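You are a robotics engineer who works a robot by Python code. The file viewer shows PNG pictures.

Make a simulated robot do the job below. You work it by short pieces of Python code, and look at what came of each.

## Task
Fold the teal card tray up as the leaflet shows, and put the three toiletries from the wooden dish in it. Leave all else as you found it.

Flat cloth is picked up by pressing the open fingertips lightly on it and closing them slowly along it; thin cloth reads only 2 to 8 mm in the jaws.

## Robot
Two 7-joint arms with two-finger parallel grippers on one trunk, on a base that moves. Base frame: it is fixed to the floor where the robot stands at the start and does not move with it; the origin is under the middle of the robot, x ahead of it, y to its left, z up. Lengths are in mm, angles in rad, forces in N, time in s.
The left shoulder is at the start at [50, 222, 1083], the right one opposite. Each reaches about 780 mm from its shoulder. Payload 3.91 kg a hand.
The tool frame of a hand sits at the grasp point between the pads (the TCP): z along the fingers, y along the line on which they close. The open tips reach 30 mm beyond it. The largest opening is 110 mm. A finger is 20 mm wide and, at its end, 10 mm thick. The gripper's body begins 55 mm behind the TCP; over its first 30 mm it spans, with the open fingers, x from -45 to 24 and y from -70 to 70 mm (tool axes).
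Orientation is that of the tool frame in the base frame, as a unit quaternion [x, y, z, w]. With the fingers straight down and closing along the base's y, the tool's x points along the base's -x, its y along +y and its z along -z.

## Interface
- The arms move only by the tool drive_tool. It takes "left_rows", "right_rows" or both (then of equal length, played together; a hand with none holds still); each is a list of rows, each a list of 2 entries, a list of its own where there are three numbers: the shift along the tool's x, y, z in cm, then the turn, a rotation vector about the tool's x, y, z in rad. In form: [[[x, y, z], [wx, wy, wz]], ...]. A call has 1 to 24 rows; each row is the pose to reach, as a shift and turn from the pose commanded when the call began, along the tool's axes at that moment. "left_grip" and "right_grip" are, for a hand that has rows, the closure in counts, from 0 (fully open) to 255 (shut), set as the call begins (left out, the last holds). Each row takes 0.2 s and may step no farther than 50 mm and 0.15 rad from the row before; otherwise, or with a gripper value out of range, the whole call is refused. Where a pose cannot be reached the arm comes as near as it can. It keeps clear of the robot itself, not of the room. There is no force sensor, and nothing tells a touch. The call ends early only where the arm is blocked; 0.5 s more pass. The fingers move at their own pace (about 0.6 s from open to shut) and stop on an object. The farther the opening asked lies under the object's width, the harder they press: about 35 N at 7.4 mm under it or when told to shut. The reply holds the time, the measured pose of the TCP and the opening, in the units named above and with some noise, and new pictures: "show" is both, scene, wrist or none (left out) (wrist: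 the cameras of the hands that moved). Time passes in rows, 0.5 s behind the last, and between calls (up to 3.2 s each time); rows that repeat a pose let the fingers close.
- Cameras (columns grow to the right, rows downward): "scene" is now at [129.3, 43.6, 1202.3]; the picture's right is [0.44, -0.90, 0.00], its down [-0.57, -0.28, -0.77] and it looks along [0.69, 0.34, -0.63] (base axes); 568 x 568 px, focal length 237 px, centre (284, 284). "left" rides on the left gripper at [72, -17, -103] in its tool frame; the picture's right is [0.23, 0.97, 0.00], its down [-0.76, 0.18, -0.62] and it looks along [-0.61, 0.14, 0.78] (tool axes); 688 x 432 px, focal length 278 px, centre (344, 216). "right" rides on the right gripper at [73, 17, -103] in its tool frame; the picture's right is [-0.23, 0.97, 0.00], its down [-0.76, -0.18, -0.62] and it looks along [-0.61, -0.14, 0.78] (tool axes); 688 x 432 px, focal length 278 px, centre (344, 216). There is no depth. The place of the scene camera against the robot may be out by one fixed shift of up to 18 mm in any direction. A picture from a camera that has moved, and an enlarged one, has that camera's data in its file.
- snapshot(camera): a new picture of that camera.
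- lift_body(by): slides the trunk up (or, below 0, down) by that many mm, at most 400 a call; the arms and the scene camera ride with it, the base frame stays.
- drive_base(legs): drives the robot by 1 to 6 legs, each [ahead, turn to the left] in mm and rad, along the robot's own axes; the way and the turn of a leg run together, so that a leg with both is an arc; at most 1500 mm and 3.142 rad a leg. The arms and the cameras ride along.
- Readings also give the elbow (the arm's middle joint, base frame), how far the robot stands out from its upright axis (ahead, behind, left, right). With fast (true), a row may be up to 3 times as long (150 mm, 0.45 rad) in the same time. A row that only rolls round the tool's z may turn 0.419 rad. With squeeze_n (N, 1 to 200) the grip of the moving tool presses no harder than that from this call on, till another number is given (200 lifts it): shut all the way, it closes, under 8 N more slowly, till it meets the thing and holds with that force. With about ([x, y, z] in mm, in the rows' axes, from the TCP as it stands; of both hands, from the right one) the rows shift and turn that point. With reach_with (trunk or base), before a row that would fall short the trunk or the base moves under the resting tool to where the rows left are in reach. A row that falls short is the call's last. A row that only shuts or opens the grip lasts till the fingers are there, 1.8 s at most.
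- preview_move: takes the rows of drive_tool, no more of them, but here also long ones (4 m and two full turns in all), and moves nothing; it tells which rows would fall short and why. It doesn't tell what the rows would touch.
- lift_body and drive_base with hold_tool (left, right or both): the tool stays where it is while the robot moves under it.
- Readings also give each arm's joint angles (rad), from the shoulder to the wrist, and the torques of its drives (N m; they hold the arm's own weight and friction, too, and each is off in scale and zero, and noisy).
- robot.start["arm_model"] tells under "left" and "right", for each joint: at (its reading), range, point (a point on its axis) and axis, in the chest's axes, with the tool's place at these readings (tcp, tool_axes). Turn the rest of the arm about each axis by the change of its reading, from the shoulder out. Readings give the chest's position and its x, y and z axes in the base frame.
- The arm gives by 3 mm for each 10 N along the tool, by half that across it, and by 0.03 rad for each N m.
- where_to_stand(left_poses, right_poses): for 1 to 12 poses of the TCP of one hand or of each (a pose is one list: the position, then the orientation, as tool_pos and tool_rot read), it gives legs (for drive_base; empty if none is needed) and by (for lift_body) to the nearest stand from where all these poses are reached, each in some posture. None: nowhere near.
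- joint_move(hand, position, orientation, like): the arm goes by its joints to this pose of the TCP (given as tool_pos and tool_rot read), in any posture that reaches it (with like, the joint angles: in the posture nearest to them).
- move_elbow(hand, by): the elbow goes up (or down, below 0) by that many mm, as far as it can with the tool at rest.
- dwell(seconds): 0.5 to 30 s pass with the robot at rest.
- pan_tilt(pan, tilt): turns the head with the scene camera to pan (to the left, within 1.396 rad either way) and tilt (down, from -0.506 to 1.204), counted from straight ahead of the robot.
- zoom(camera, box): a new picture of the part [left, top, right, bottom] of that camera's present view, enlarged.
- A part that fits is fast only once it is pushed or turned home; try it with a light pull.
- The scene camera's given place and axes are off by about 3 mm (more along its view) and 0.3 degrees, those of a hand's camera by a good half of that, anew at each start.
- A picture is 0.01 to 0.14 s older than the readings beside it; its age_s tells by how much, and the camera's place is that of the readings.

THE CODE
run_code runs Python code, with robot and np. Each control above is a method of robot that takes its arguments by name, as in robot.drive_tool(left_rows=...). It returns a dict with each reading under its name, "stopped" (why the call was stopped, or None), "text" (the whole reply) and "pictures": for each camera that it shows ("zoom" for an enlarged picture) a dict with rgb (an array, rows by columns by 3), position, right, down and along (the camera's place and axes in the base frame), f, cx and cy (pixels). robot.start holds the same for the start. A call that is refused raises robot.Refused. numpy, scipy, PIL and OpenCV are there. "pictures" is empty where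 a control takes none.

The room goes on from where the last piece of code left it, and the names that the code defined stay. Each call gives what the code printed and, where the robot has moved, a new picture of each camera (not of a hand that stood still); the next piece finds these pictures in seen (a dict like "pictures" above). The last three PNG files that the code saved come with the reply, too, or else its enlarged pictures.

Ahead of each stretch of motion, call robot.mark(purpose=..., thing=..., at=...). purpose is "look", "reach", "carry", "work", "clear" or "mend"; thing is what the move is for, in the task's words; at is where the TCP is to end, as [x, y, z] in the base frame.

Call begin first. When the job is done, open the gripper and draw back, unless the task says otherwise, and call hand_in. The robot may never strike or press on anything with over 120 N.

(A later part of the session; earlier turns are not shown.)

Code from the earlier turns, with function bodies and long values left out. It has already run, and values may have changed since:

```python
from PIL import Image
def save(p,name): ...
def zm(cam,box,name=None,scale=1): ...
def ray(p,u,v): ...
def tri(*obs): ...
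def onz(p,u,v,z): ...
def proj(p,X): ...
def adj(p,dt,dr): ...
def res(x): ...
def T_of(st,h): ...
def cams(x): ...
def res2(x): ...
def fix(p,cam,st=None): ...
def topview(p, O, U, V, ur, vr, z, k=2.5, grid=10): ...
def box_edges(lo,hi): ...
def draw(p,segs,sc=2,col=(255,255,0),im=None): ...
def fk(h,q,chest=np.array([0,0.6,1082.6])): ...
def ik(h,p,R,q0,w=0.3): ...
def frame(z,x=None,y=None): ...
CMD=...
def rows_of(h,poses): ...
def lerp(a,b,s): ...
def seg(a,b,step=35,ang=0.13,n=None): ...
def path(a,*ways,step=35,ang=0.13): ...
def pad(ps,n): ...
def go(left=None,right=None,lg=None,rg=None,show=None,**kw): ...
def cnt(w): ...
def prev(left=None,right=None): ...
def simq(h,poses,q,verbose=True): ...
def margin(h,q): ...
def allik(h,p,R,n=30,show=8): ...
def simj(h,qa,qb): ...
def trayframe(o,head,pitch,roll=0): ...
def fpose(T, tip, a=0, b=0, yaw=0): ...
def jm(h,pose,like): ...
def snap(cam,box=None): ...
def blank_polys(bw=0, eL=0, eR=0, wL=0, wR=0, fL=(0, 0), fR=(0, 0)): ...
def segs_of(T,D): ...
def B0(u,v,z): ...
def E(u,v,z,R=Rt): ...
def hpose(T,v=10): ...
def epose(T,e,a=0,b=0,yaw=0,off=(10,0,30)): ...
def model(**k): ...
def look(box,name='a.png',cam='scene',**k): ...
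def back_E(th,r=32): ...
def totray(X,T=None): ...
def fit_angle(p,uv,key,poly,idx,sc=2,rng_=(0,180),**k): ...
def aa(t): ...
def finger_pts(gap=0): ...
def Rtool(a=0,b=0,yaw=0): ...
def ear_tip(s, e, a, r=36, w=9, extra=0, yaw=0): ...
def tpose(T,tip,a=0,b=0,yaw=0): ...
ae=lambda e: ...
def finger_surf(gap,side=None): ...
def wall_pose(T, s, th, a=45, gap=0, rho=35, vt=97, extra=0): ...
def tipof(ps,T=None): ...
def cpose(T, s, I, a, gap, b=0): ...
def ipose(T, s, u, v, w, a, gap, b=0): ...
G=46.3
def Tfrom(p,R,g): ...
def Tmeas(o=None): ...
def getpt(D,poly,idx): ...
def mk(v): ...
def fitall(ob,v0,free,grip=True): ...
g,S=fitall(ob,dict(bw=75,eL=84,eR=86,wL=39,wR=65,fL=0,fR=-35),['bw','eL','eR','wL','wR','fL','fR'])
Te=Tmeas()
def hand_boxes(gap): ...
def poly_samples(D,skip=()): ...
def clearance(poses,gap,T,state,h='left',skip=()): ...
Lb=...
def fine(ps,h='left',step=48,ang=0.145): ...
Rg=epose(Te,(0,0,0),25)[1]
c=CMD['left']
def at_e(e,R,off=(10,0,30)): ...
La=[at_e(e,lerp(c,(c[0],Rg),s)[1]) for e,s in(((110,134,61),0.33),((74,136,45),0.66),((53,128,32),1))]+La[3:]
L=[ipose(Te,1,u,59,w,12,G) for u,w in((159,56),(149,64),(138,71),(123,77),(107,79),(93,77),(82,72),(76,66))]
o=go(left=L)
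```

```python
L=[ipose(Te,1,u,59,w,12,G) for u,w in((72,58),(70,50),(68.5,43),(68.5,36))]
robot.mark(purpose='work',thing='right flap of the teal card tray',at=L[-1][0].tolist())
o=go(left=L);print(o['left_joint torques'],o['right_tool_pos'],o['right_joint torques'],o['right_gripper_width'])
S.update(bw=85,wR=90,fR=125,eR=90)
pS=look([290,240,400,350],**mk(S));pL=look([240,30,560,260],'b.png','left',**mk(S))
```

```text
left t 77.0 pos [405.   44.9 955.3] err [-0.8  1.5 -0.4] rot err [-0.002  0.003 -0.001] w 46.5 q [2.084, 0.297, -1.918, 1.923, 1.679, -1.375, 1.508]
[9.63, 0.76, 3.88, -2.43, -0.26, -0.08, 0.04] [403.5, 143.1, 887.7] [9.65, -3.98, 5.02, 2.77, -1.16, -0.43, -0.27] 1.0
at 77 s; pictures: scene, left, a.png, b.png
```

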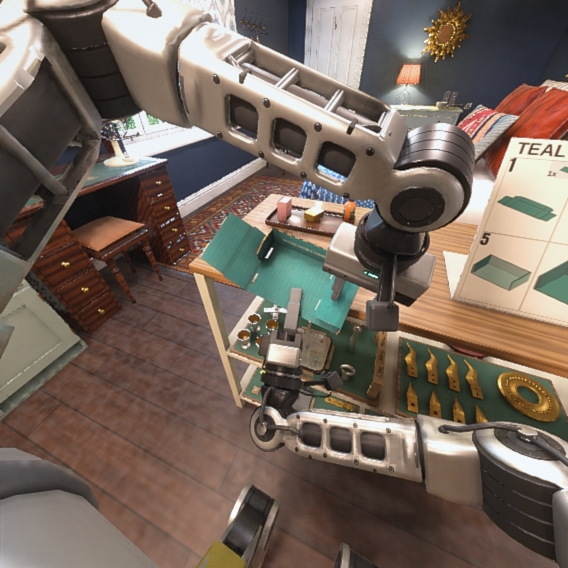

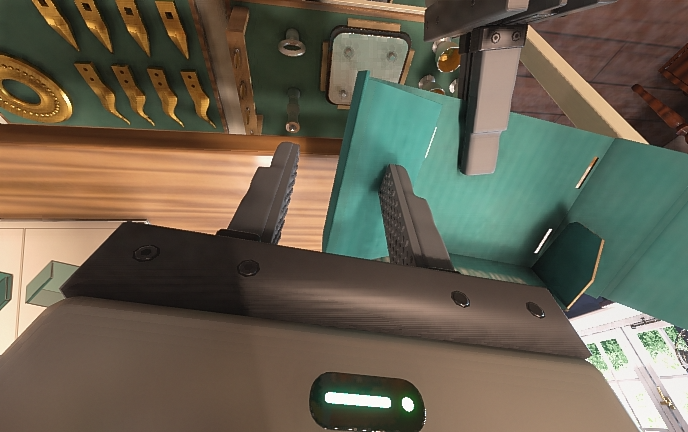

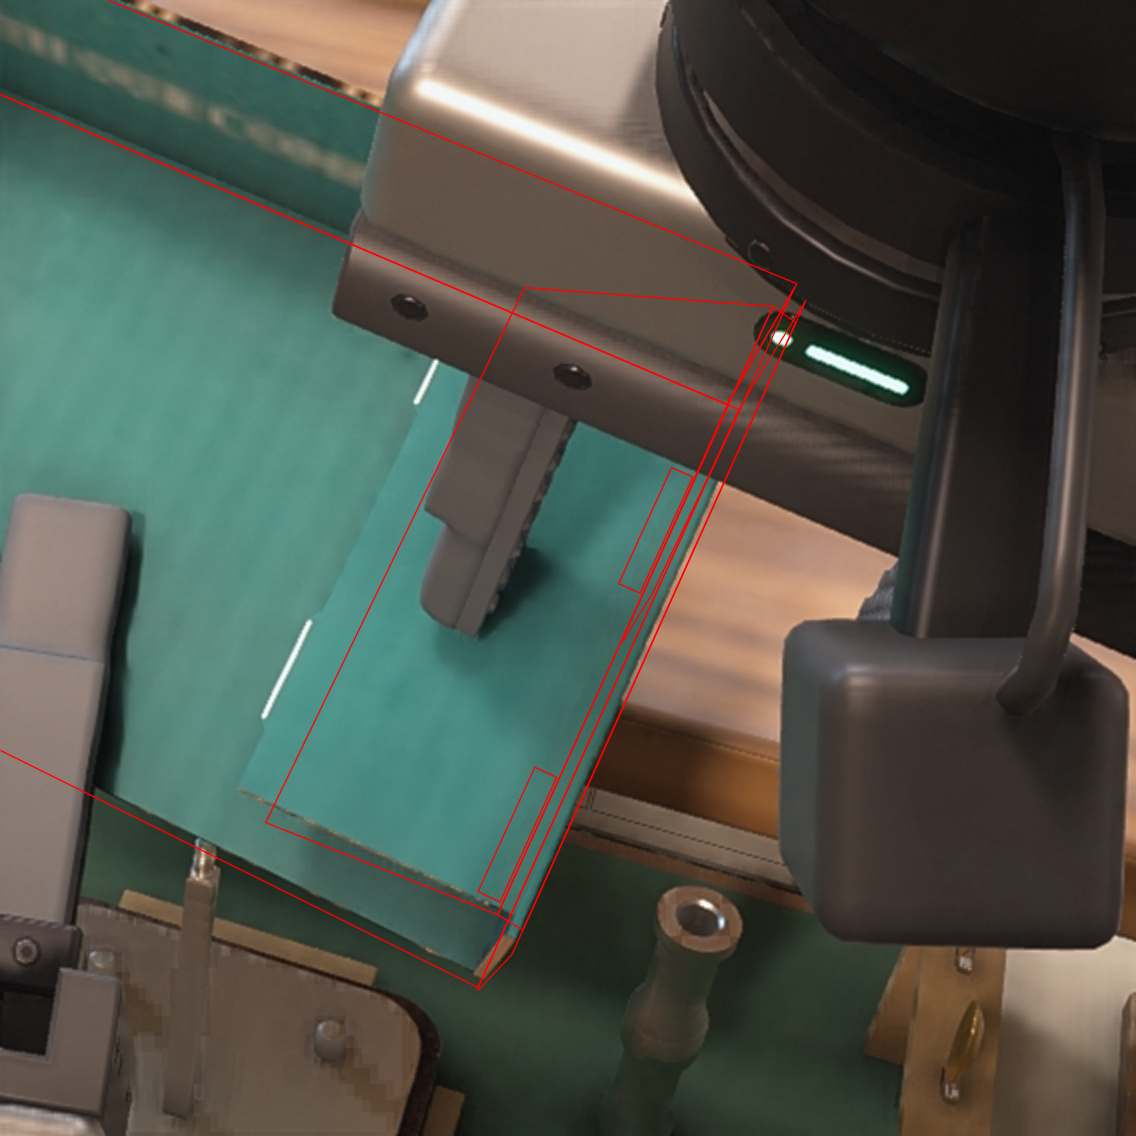

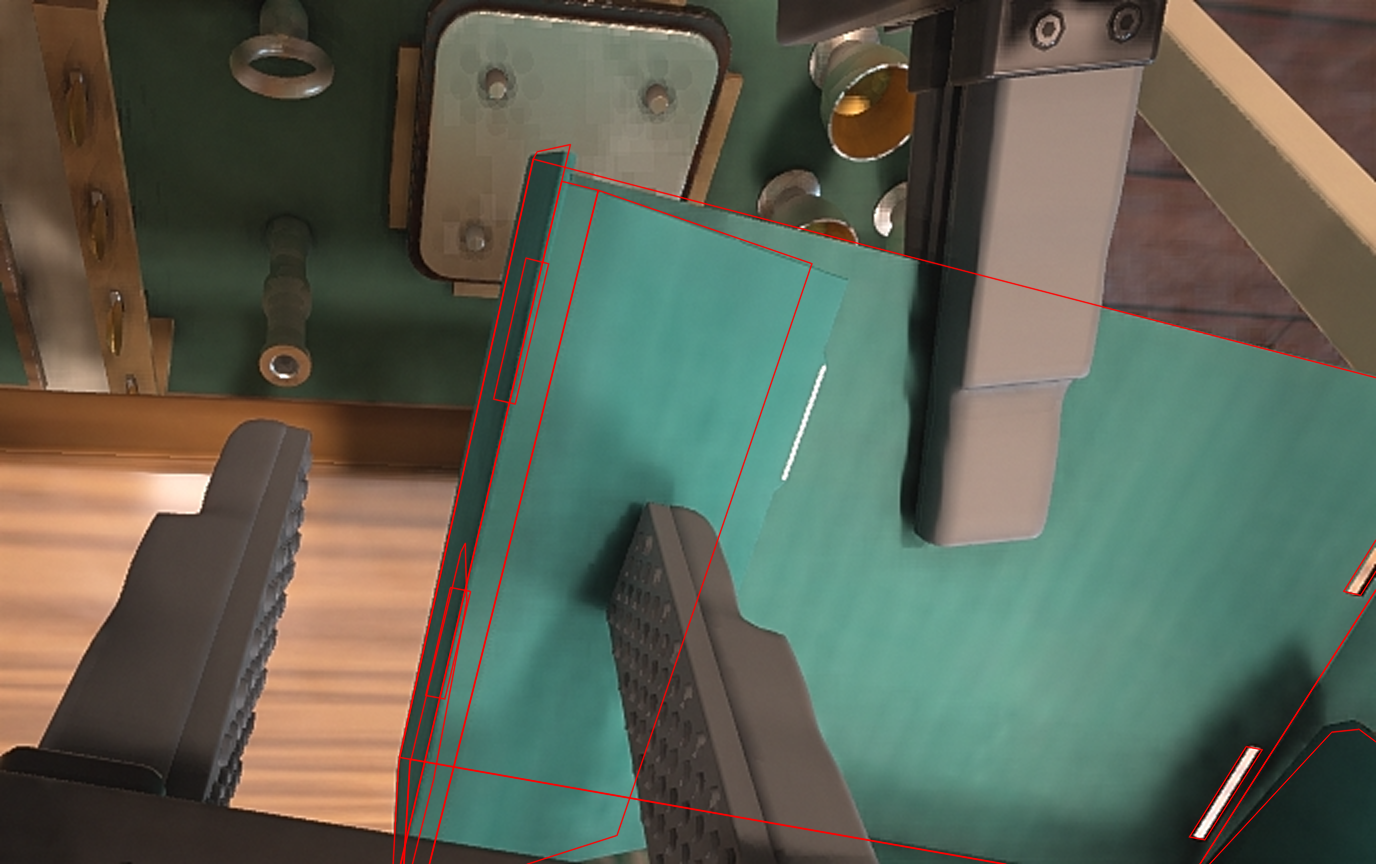

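```python
Te=(Tmeas()[0],Te[1])
def pinch(T,s,xc,w,a=12,b=0,v=59): return epose(T,(s*(89.9-xc),v,w),a,-s*b,0,off=(-10,0,30))
L=[pinch(Te,1,x_,w_,b=b_) for x_,w_,b_ in((2.5,32,-0.5),(3,26,-1),(3,20,-2))]
robot.mark(purpose='work',thing='right flap of the teal card tray',at=L[-1][0].tolist())
o=go(left=L,lg=cnt(27));print(o['left_joint torques'],o['right_tool_pos'],o['right_joint torques'],o['right_gripper_width'])
S.update(bw=84,wR=90,fR=155,eR=90)
pS=look([290,240,400,350],**mk(S));pL=look([240,30,560,260],'b.png','left',**mk(S))
```

```text
left t 78.0 pos [413.8  51.  939.8] err [ 0.7 -0.3 -0.2] rot err [0.004 0.001 0.004] w 27.6 q [2.047, 0.332, -1.943, 1.934, 1.628, -1.33, 1.497]
[9.55, 1.38, 4.15, -2.12, -0.37, 0.3, -0.08] [403.5, 142.9, 888.1] [10.32, -4.59, 4.57, 3.17, -0.99, -0.07, -0.34] 1.0
at 78 s; pictures: scene, left, a.png, b.png
```

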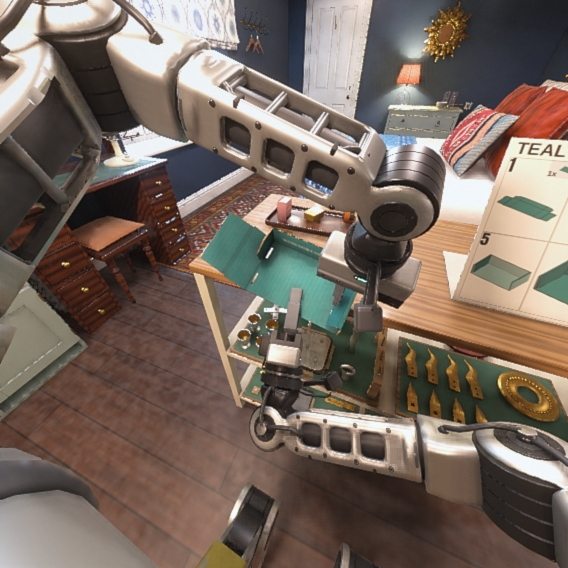

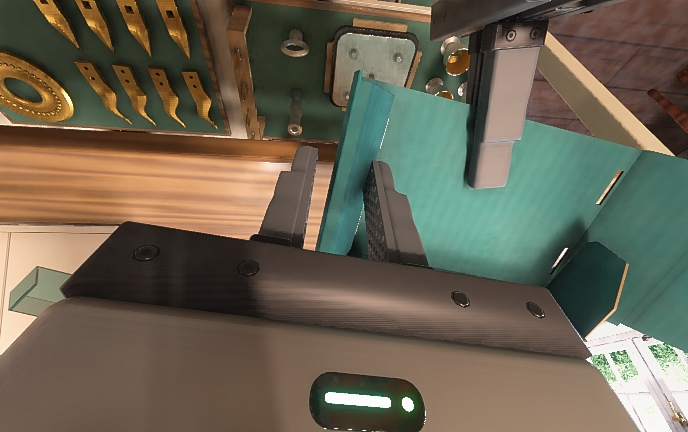

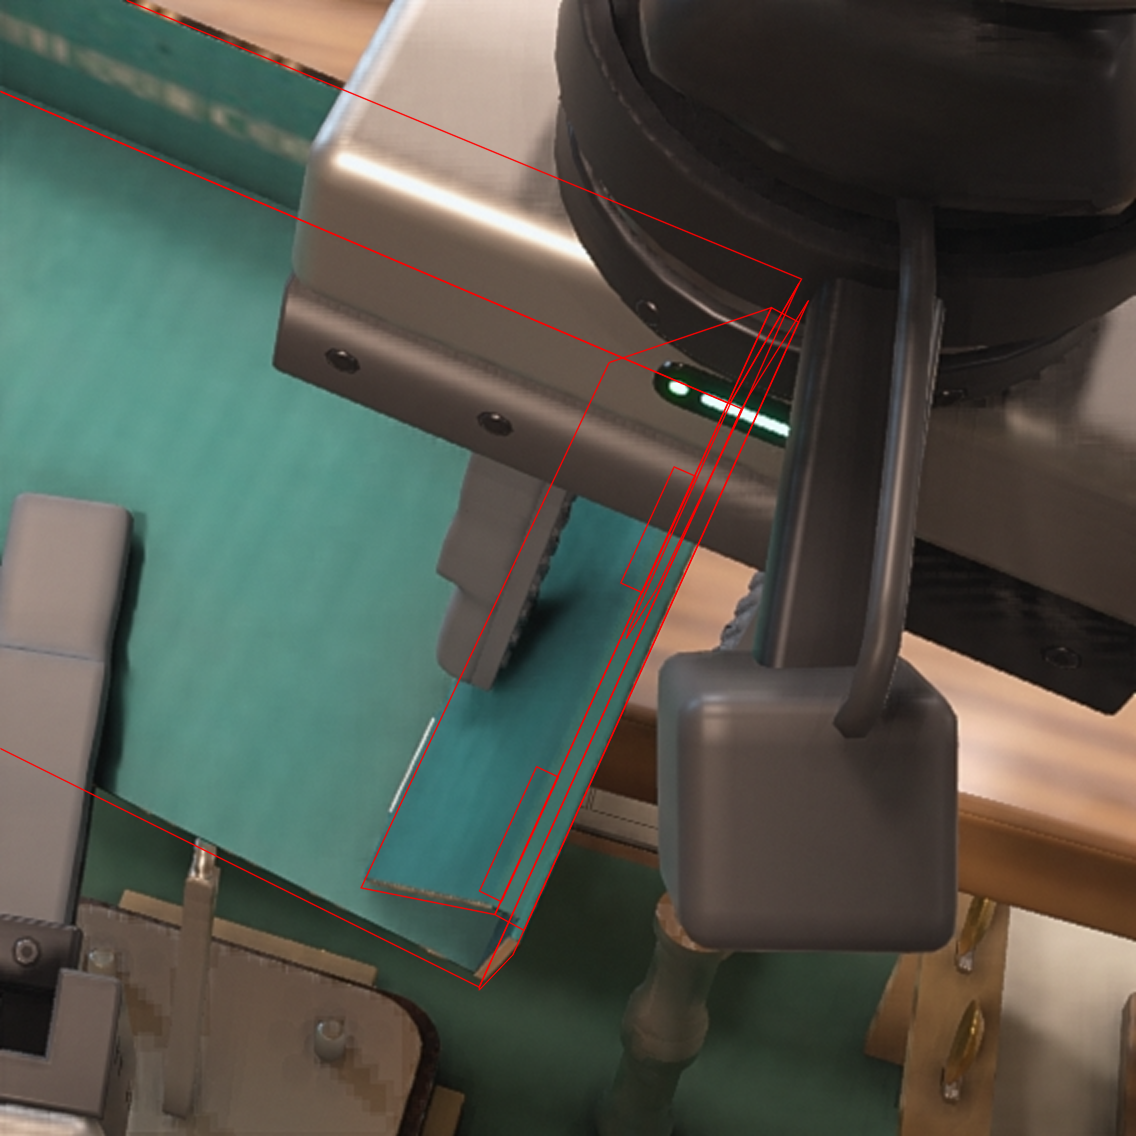

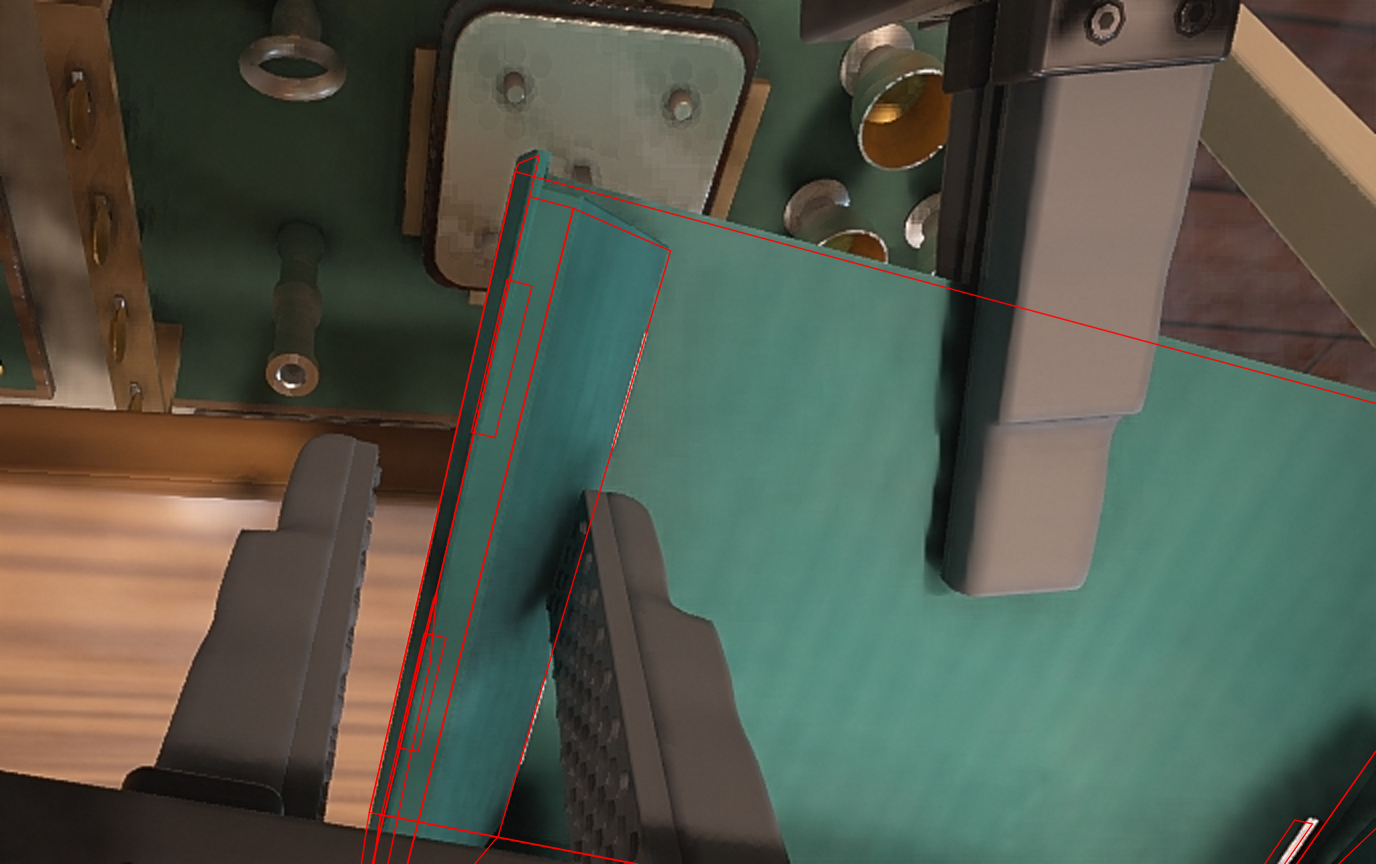

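```python
Te=(Tmeas()[0],Te[1])
L=[pinch(Te,1,x_,w_,b=b_) for x_,w_,b_ in((2,18,-2.5),(1.3,15.5,-3),(1.0,14,-3))]
robot.mark(purpose='work',thing='right flap of the teal card tray',at=L[-1][0].tolist())
o=go(left=L,lg=239);print(o['left_joint torques'],o['right_tool_pos'],o['right_joint torques'],o['right_gripper_width'])
p,R=T_of(o,'left');g_=o['left_gripper_width'];print(totray(p+R@[-10,g_/2,30]),totray(p+R@[0,-g_/2,-3]))
S.update(bw=84,wR=90,fR=180,eR=90)
pS=look([300,270,375,345],**mk(S));pL=snap('left',[300,50,440,200]);Image.fromarray(pL['rgb']).resize((1376,864),Image.LANCZOS).save('b.png')
pR=snap('right',[150,0,400,160]);Image.fromarray(pR['rgb']).resize((1376,864),Image.LANCZOS).save('c.png')
```

```text
left t 78.8 pos [415.3  52.  937.4] err [-0.7  1.6  2.5] rot err [0.024 0.004 0.012] w 12.9 q [2.04, 0.326, -1.944, 1.925, 1.627, -1.333, 1.499]
[7.71, -0.15, 3.94, -2.21, -0.7, 1.61, -0.12] [405.7, 141.7, 886.0] [10.67, -7.48, 5.24, 4.39, -2.65, 0.18, -0.27] 1.0
[77.93368721 58.54695803 18.78128987] [90.17567594 55.82222451 53.39515326]
at 79 s; pictures: scene, right, left, a.png, b.png, c.png
```

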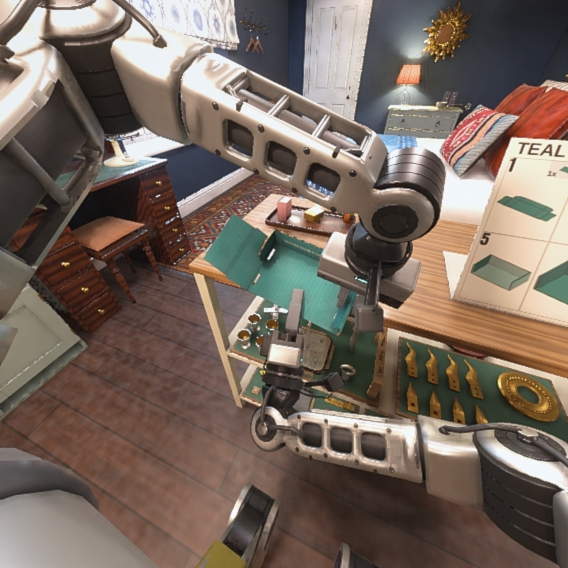

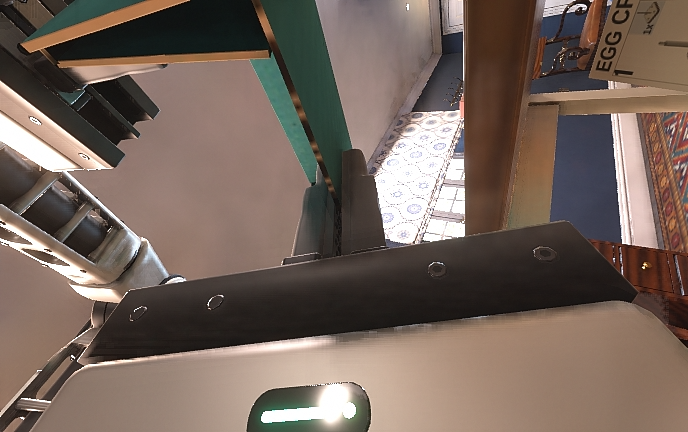

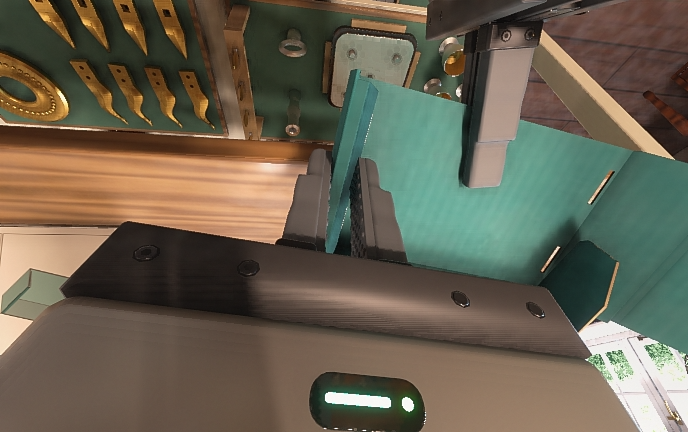

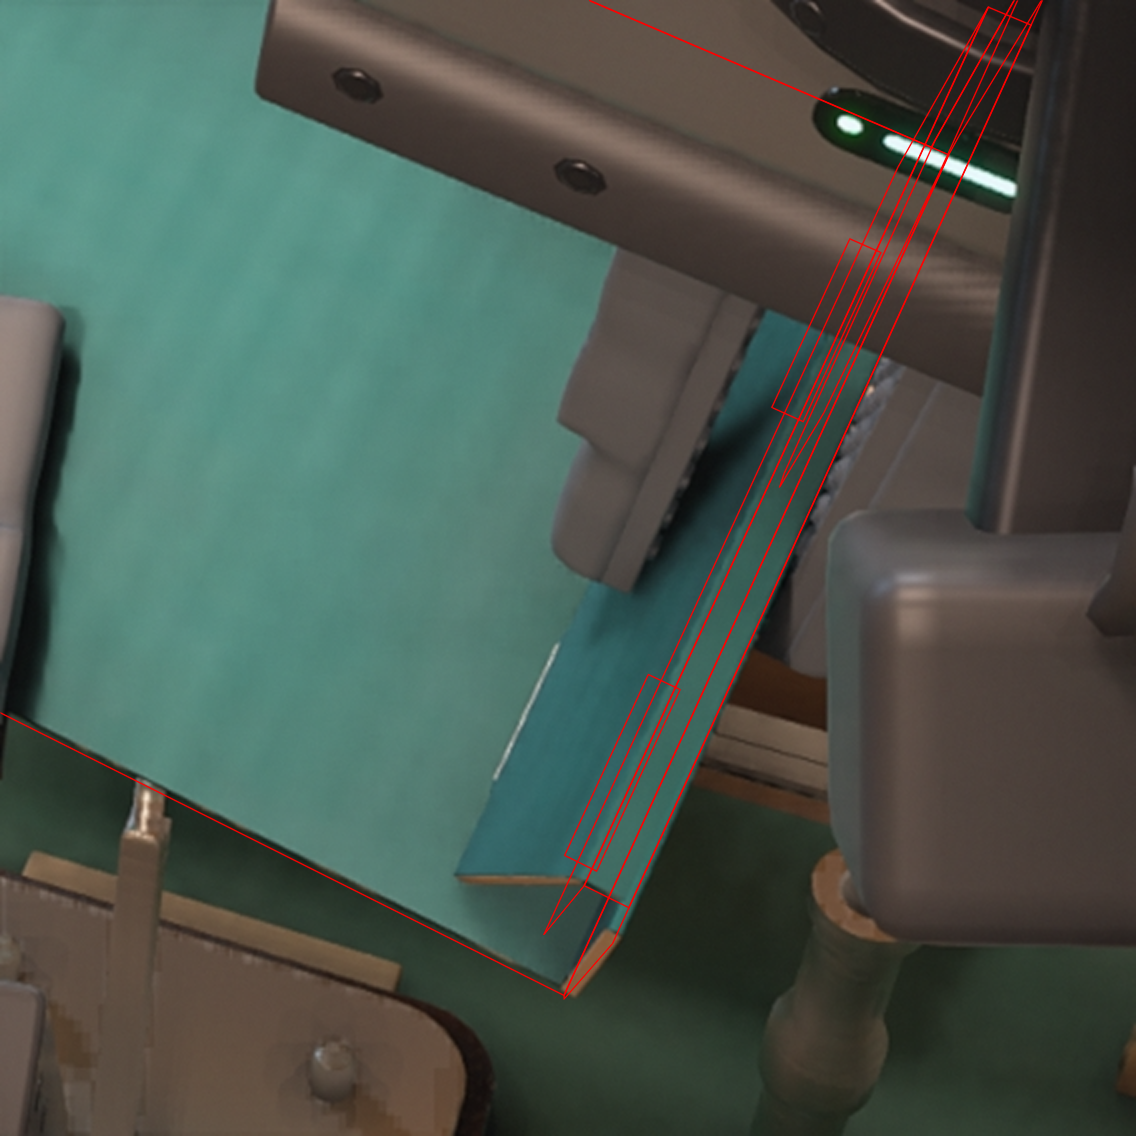

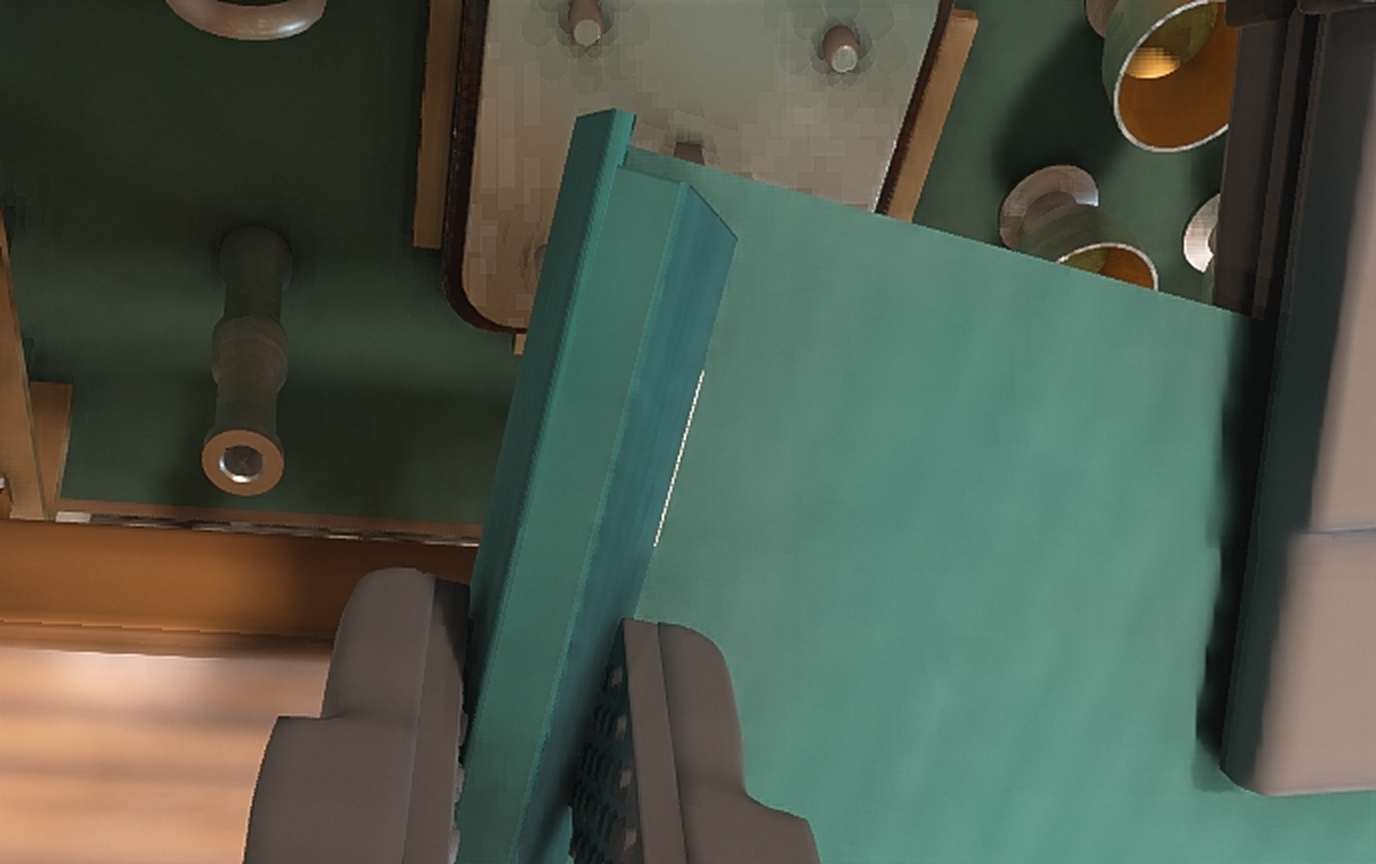

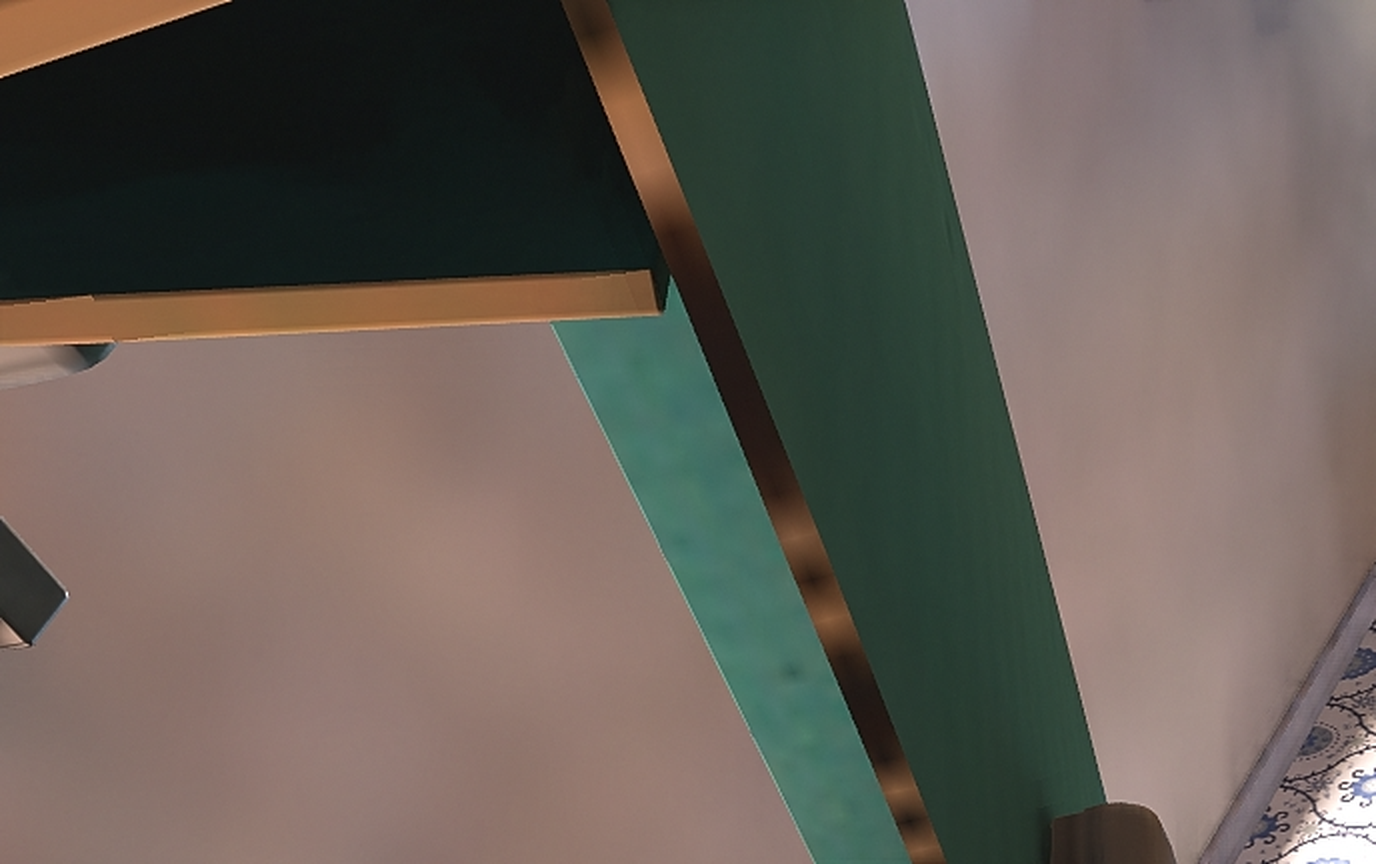

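```python
L=[pinch(Te,1,1.0,w_,b=-3) for w_ in(16,18,19.5,20.5)]
robot.mark(purpose='work',thing='right flap of the teal card tray',at=L[-1][0].tolist())
o=go(left=L);print(o['left_joint torques'],o['right_tool_pos'],o['right_joint torques'],o['right_gripper_width'])
p,R=T_of(o,'left');g_=o['left_gripper_width'];print(totray(p+R@[-10,g_/2,30]),totray(p+R@[0,-g_/2,-3]))
pS=look([300,270,375,345],**mk(S));pL=snap('left',[300,50,440,200]);Image.fromarray(pL['rgb']).resize((1376,864),Image.LANCZOS).save('b.png')
pR=snap('right',[150,0,400,160]);Image.fromarray(pR['rgb']).resize((1376,864),Image.LANCZOS).save('c.png')
```

```text
left t 80.0 pos [412.5  50.6 941. ] err [-0.3  1.   0.5] rot err [0.019 0.    0.009] w 9.9 q [2.046, 0.332, -1.939, 1.936, 1.627, -1.333, 1.501]
[9.68, 0.76, 5.38, -2.02, -0.23, 1.14, -0.11] [404.1, 141.2, 888.2] [10.23, -6.48, 4.24, 3.66, -1.56, 0.31, -0.08] 1.0
[80.60025548 58.12978194 20.27327366] [89.73957576 55.29944867 54.84887255]
at 80 s; pictures: scene, left, a.png, b.png, c.png
```

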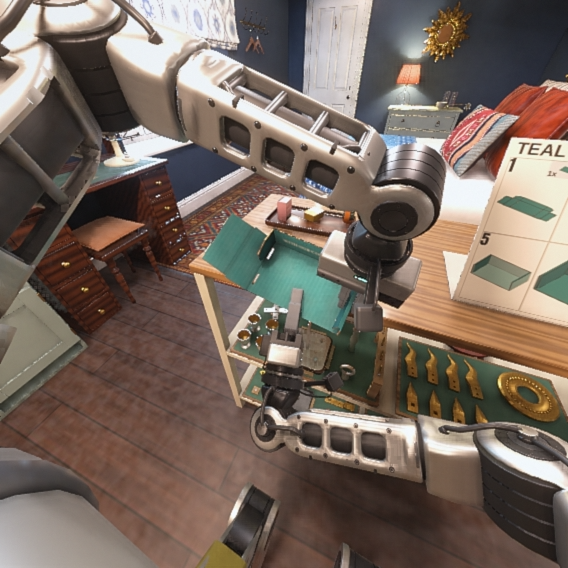

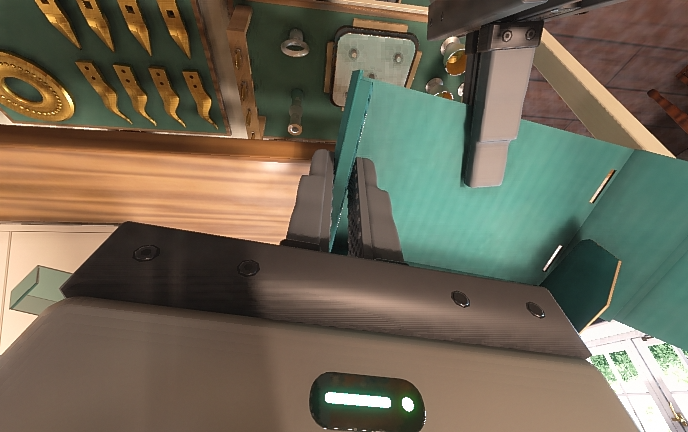

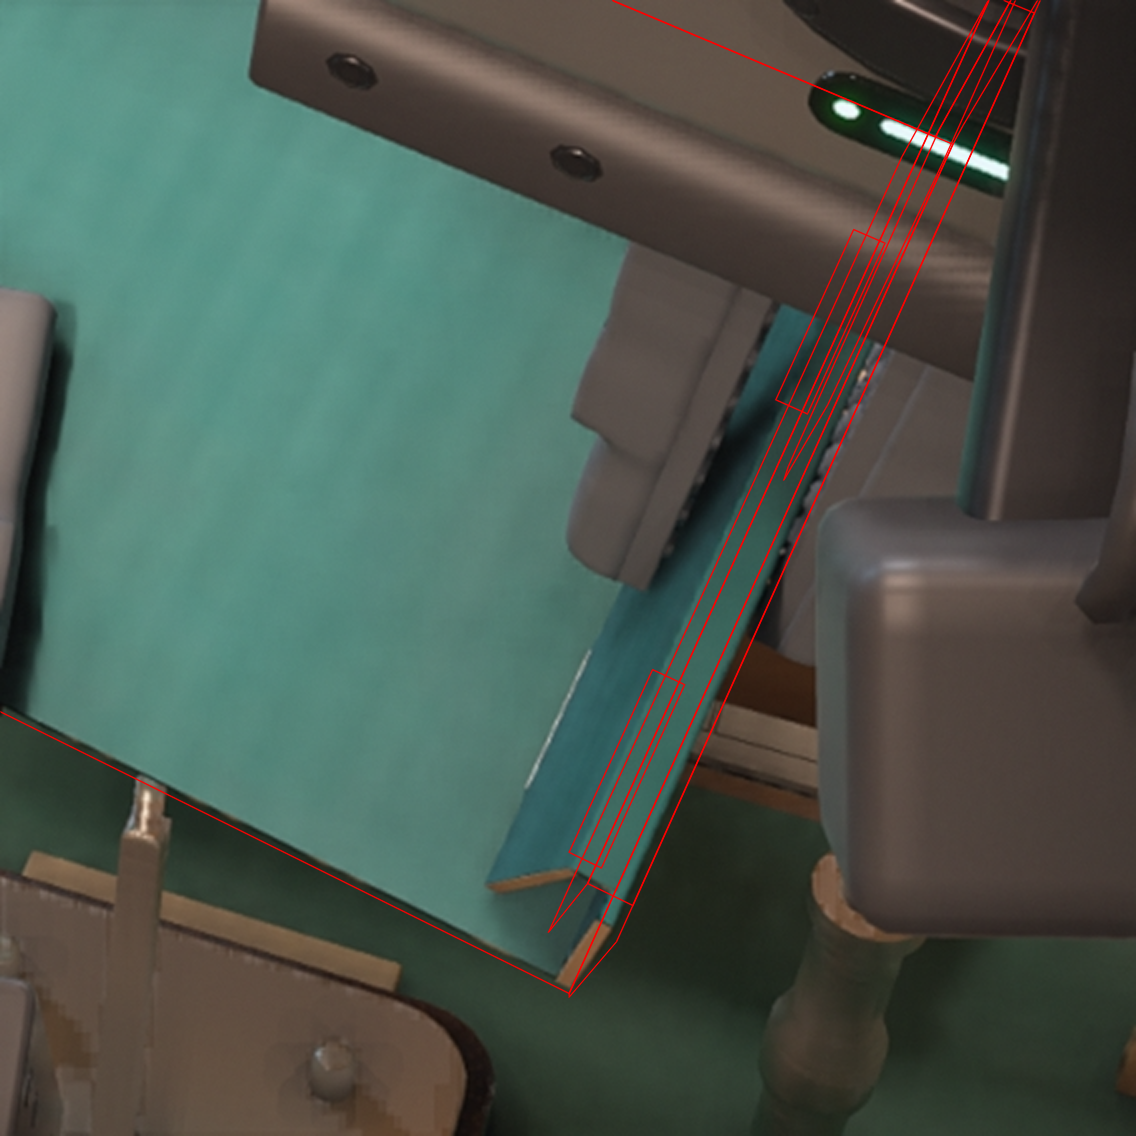

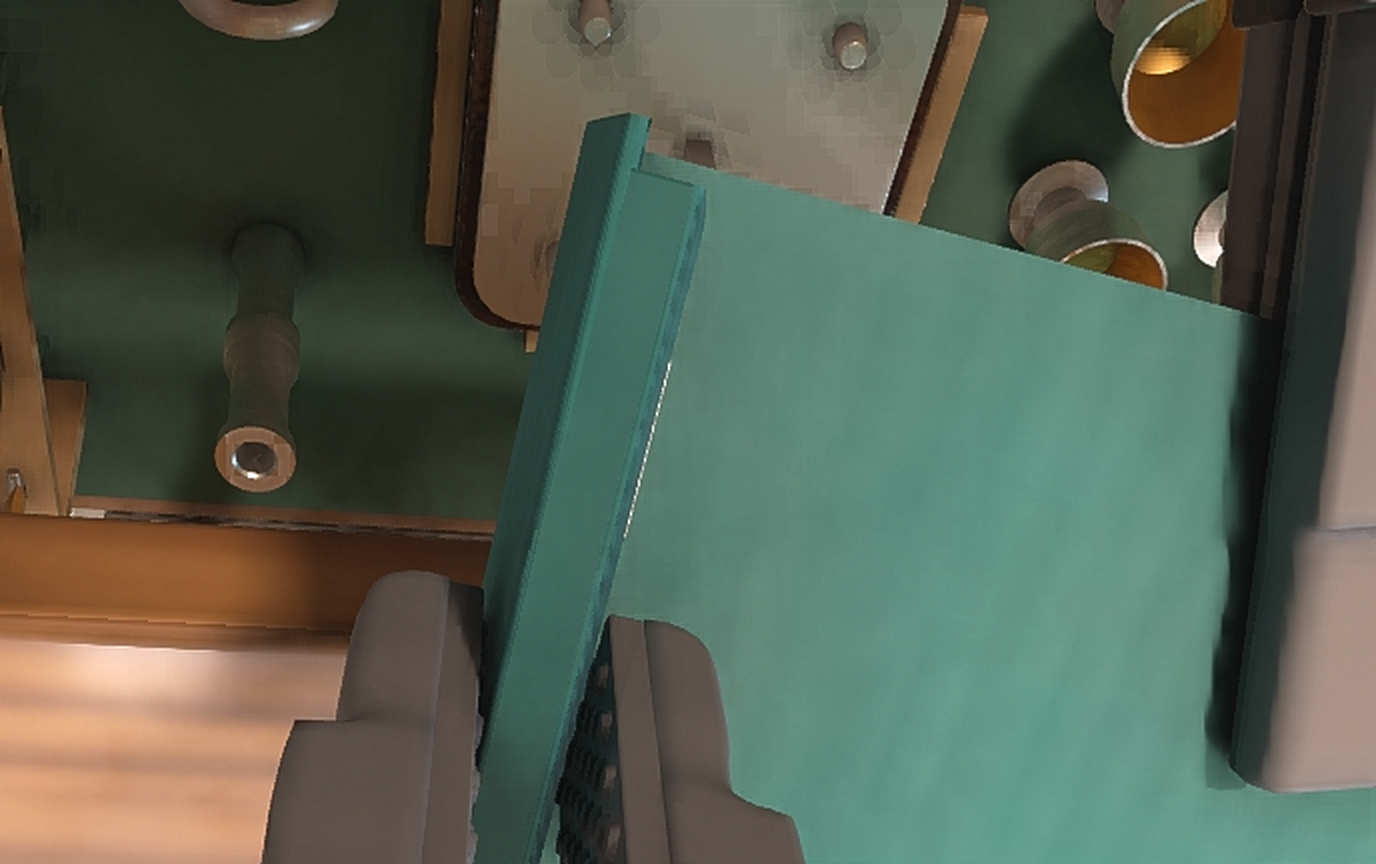

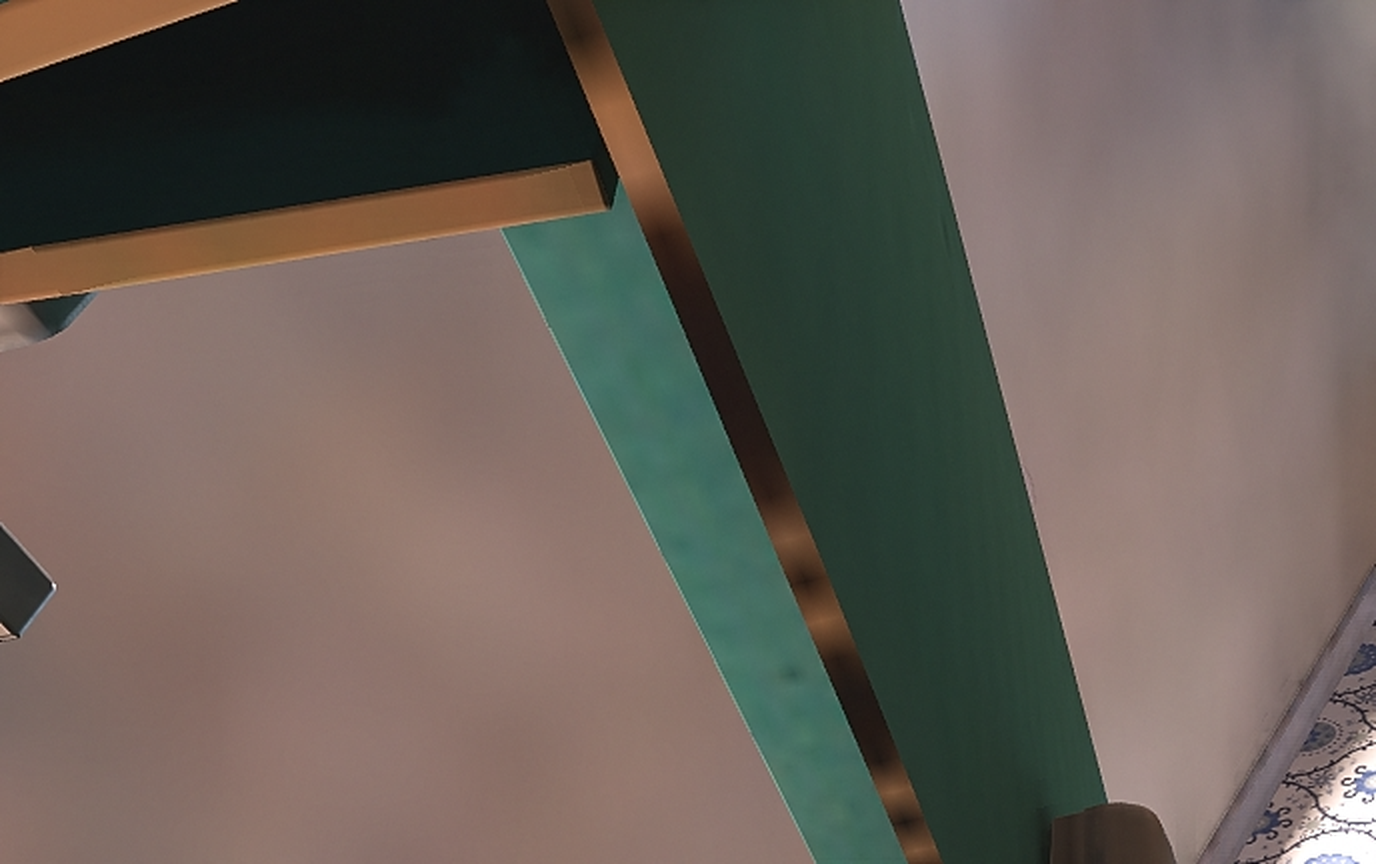

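```python
L=[pinch(Te,1,1.0,w_,b=-3) for w_ in(22.5,24,24)]
robot.mark(purpose='work',thing='right flap of the teal card tray',at=L[-1][0].tolist())
o=go(left=L,lg=248);print(o['left_joint torques'],o['right_tool_pos'],o['right_joint torques'],o['right_gripper_width'])
p,R=T_of(o,'left');g_=o['left_gripper_width'];print(totray(p+R@[-10,g_/2,30]),totray(p+R@[0,-g_/2,-3]))
pS=look([300,270,375,345],**mk(S));pL=snap('left',[300,50,440,200]);Image.fromarray(pL['rgb']).resize((1376,864),Image.LANCZOS).save('b.png')
pR=snap('right',[150,0,400,160]);Image.fromarray(pR['rgb']).resize((1376,864),Image.LANCZOS).save('c.png')
```

```text
left t 81.2 pos [411.4  50.9 943.3] err [ 0.2  1.7 -0.3] rot err [ 0.012 -0.001  0.002] w 6.2 q [2.049, 0.339, -1.932, 1.943, 1.628, -1.33, 1.496]
[10.35, 0.95, 5.66, -1.98, -0.07, 0.8, 0.07] [403.7, 142.5, 889.5] [9.38, -4.78, 3.92, 3.02, -0.86, 0.24, -0.01] 1.0
[83.8956167  57.83611223 21.32242259] [89.06665416 54.91868893 55.85051278]
at 81 s; pictures: scene, left, a.png, b.png, c.png
```

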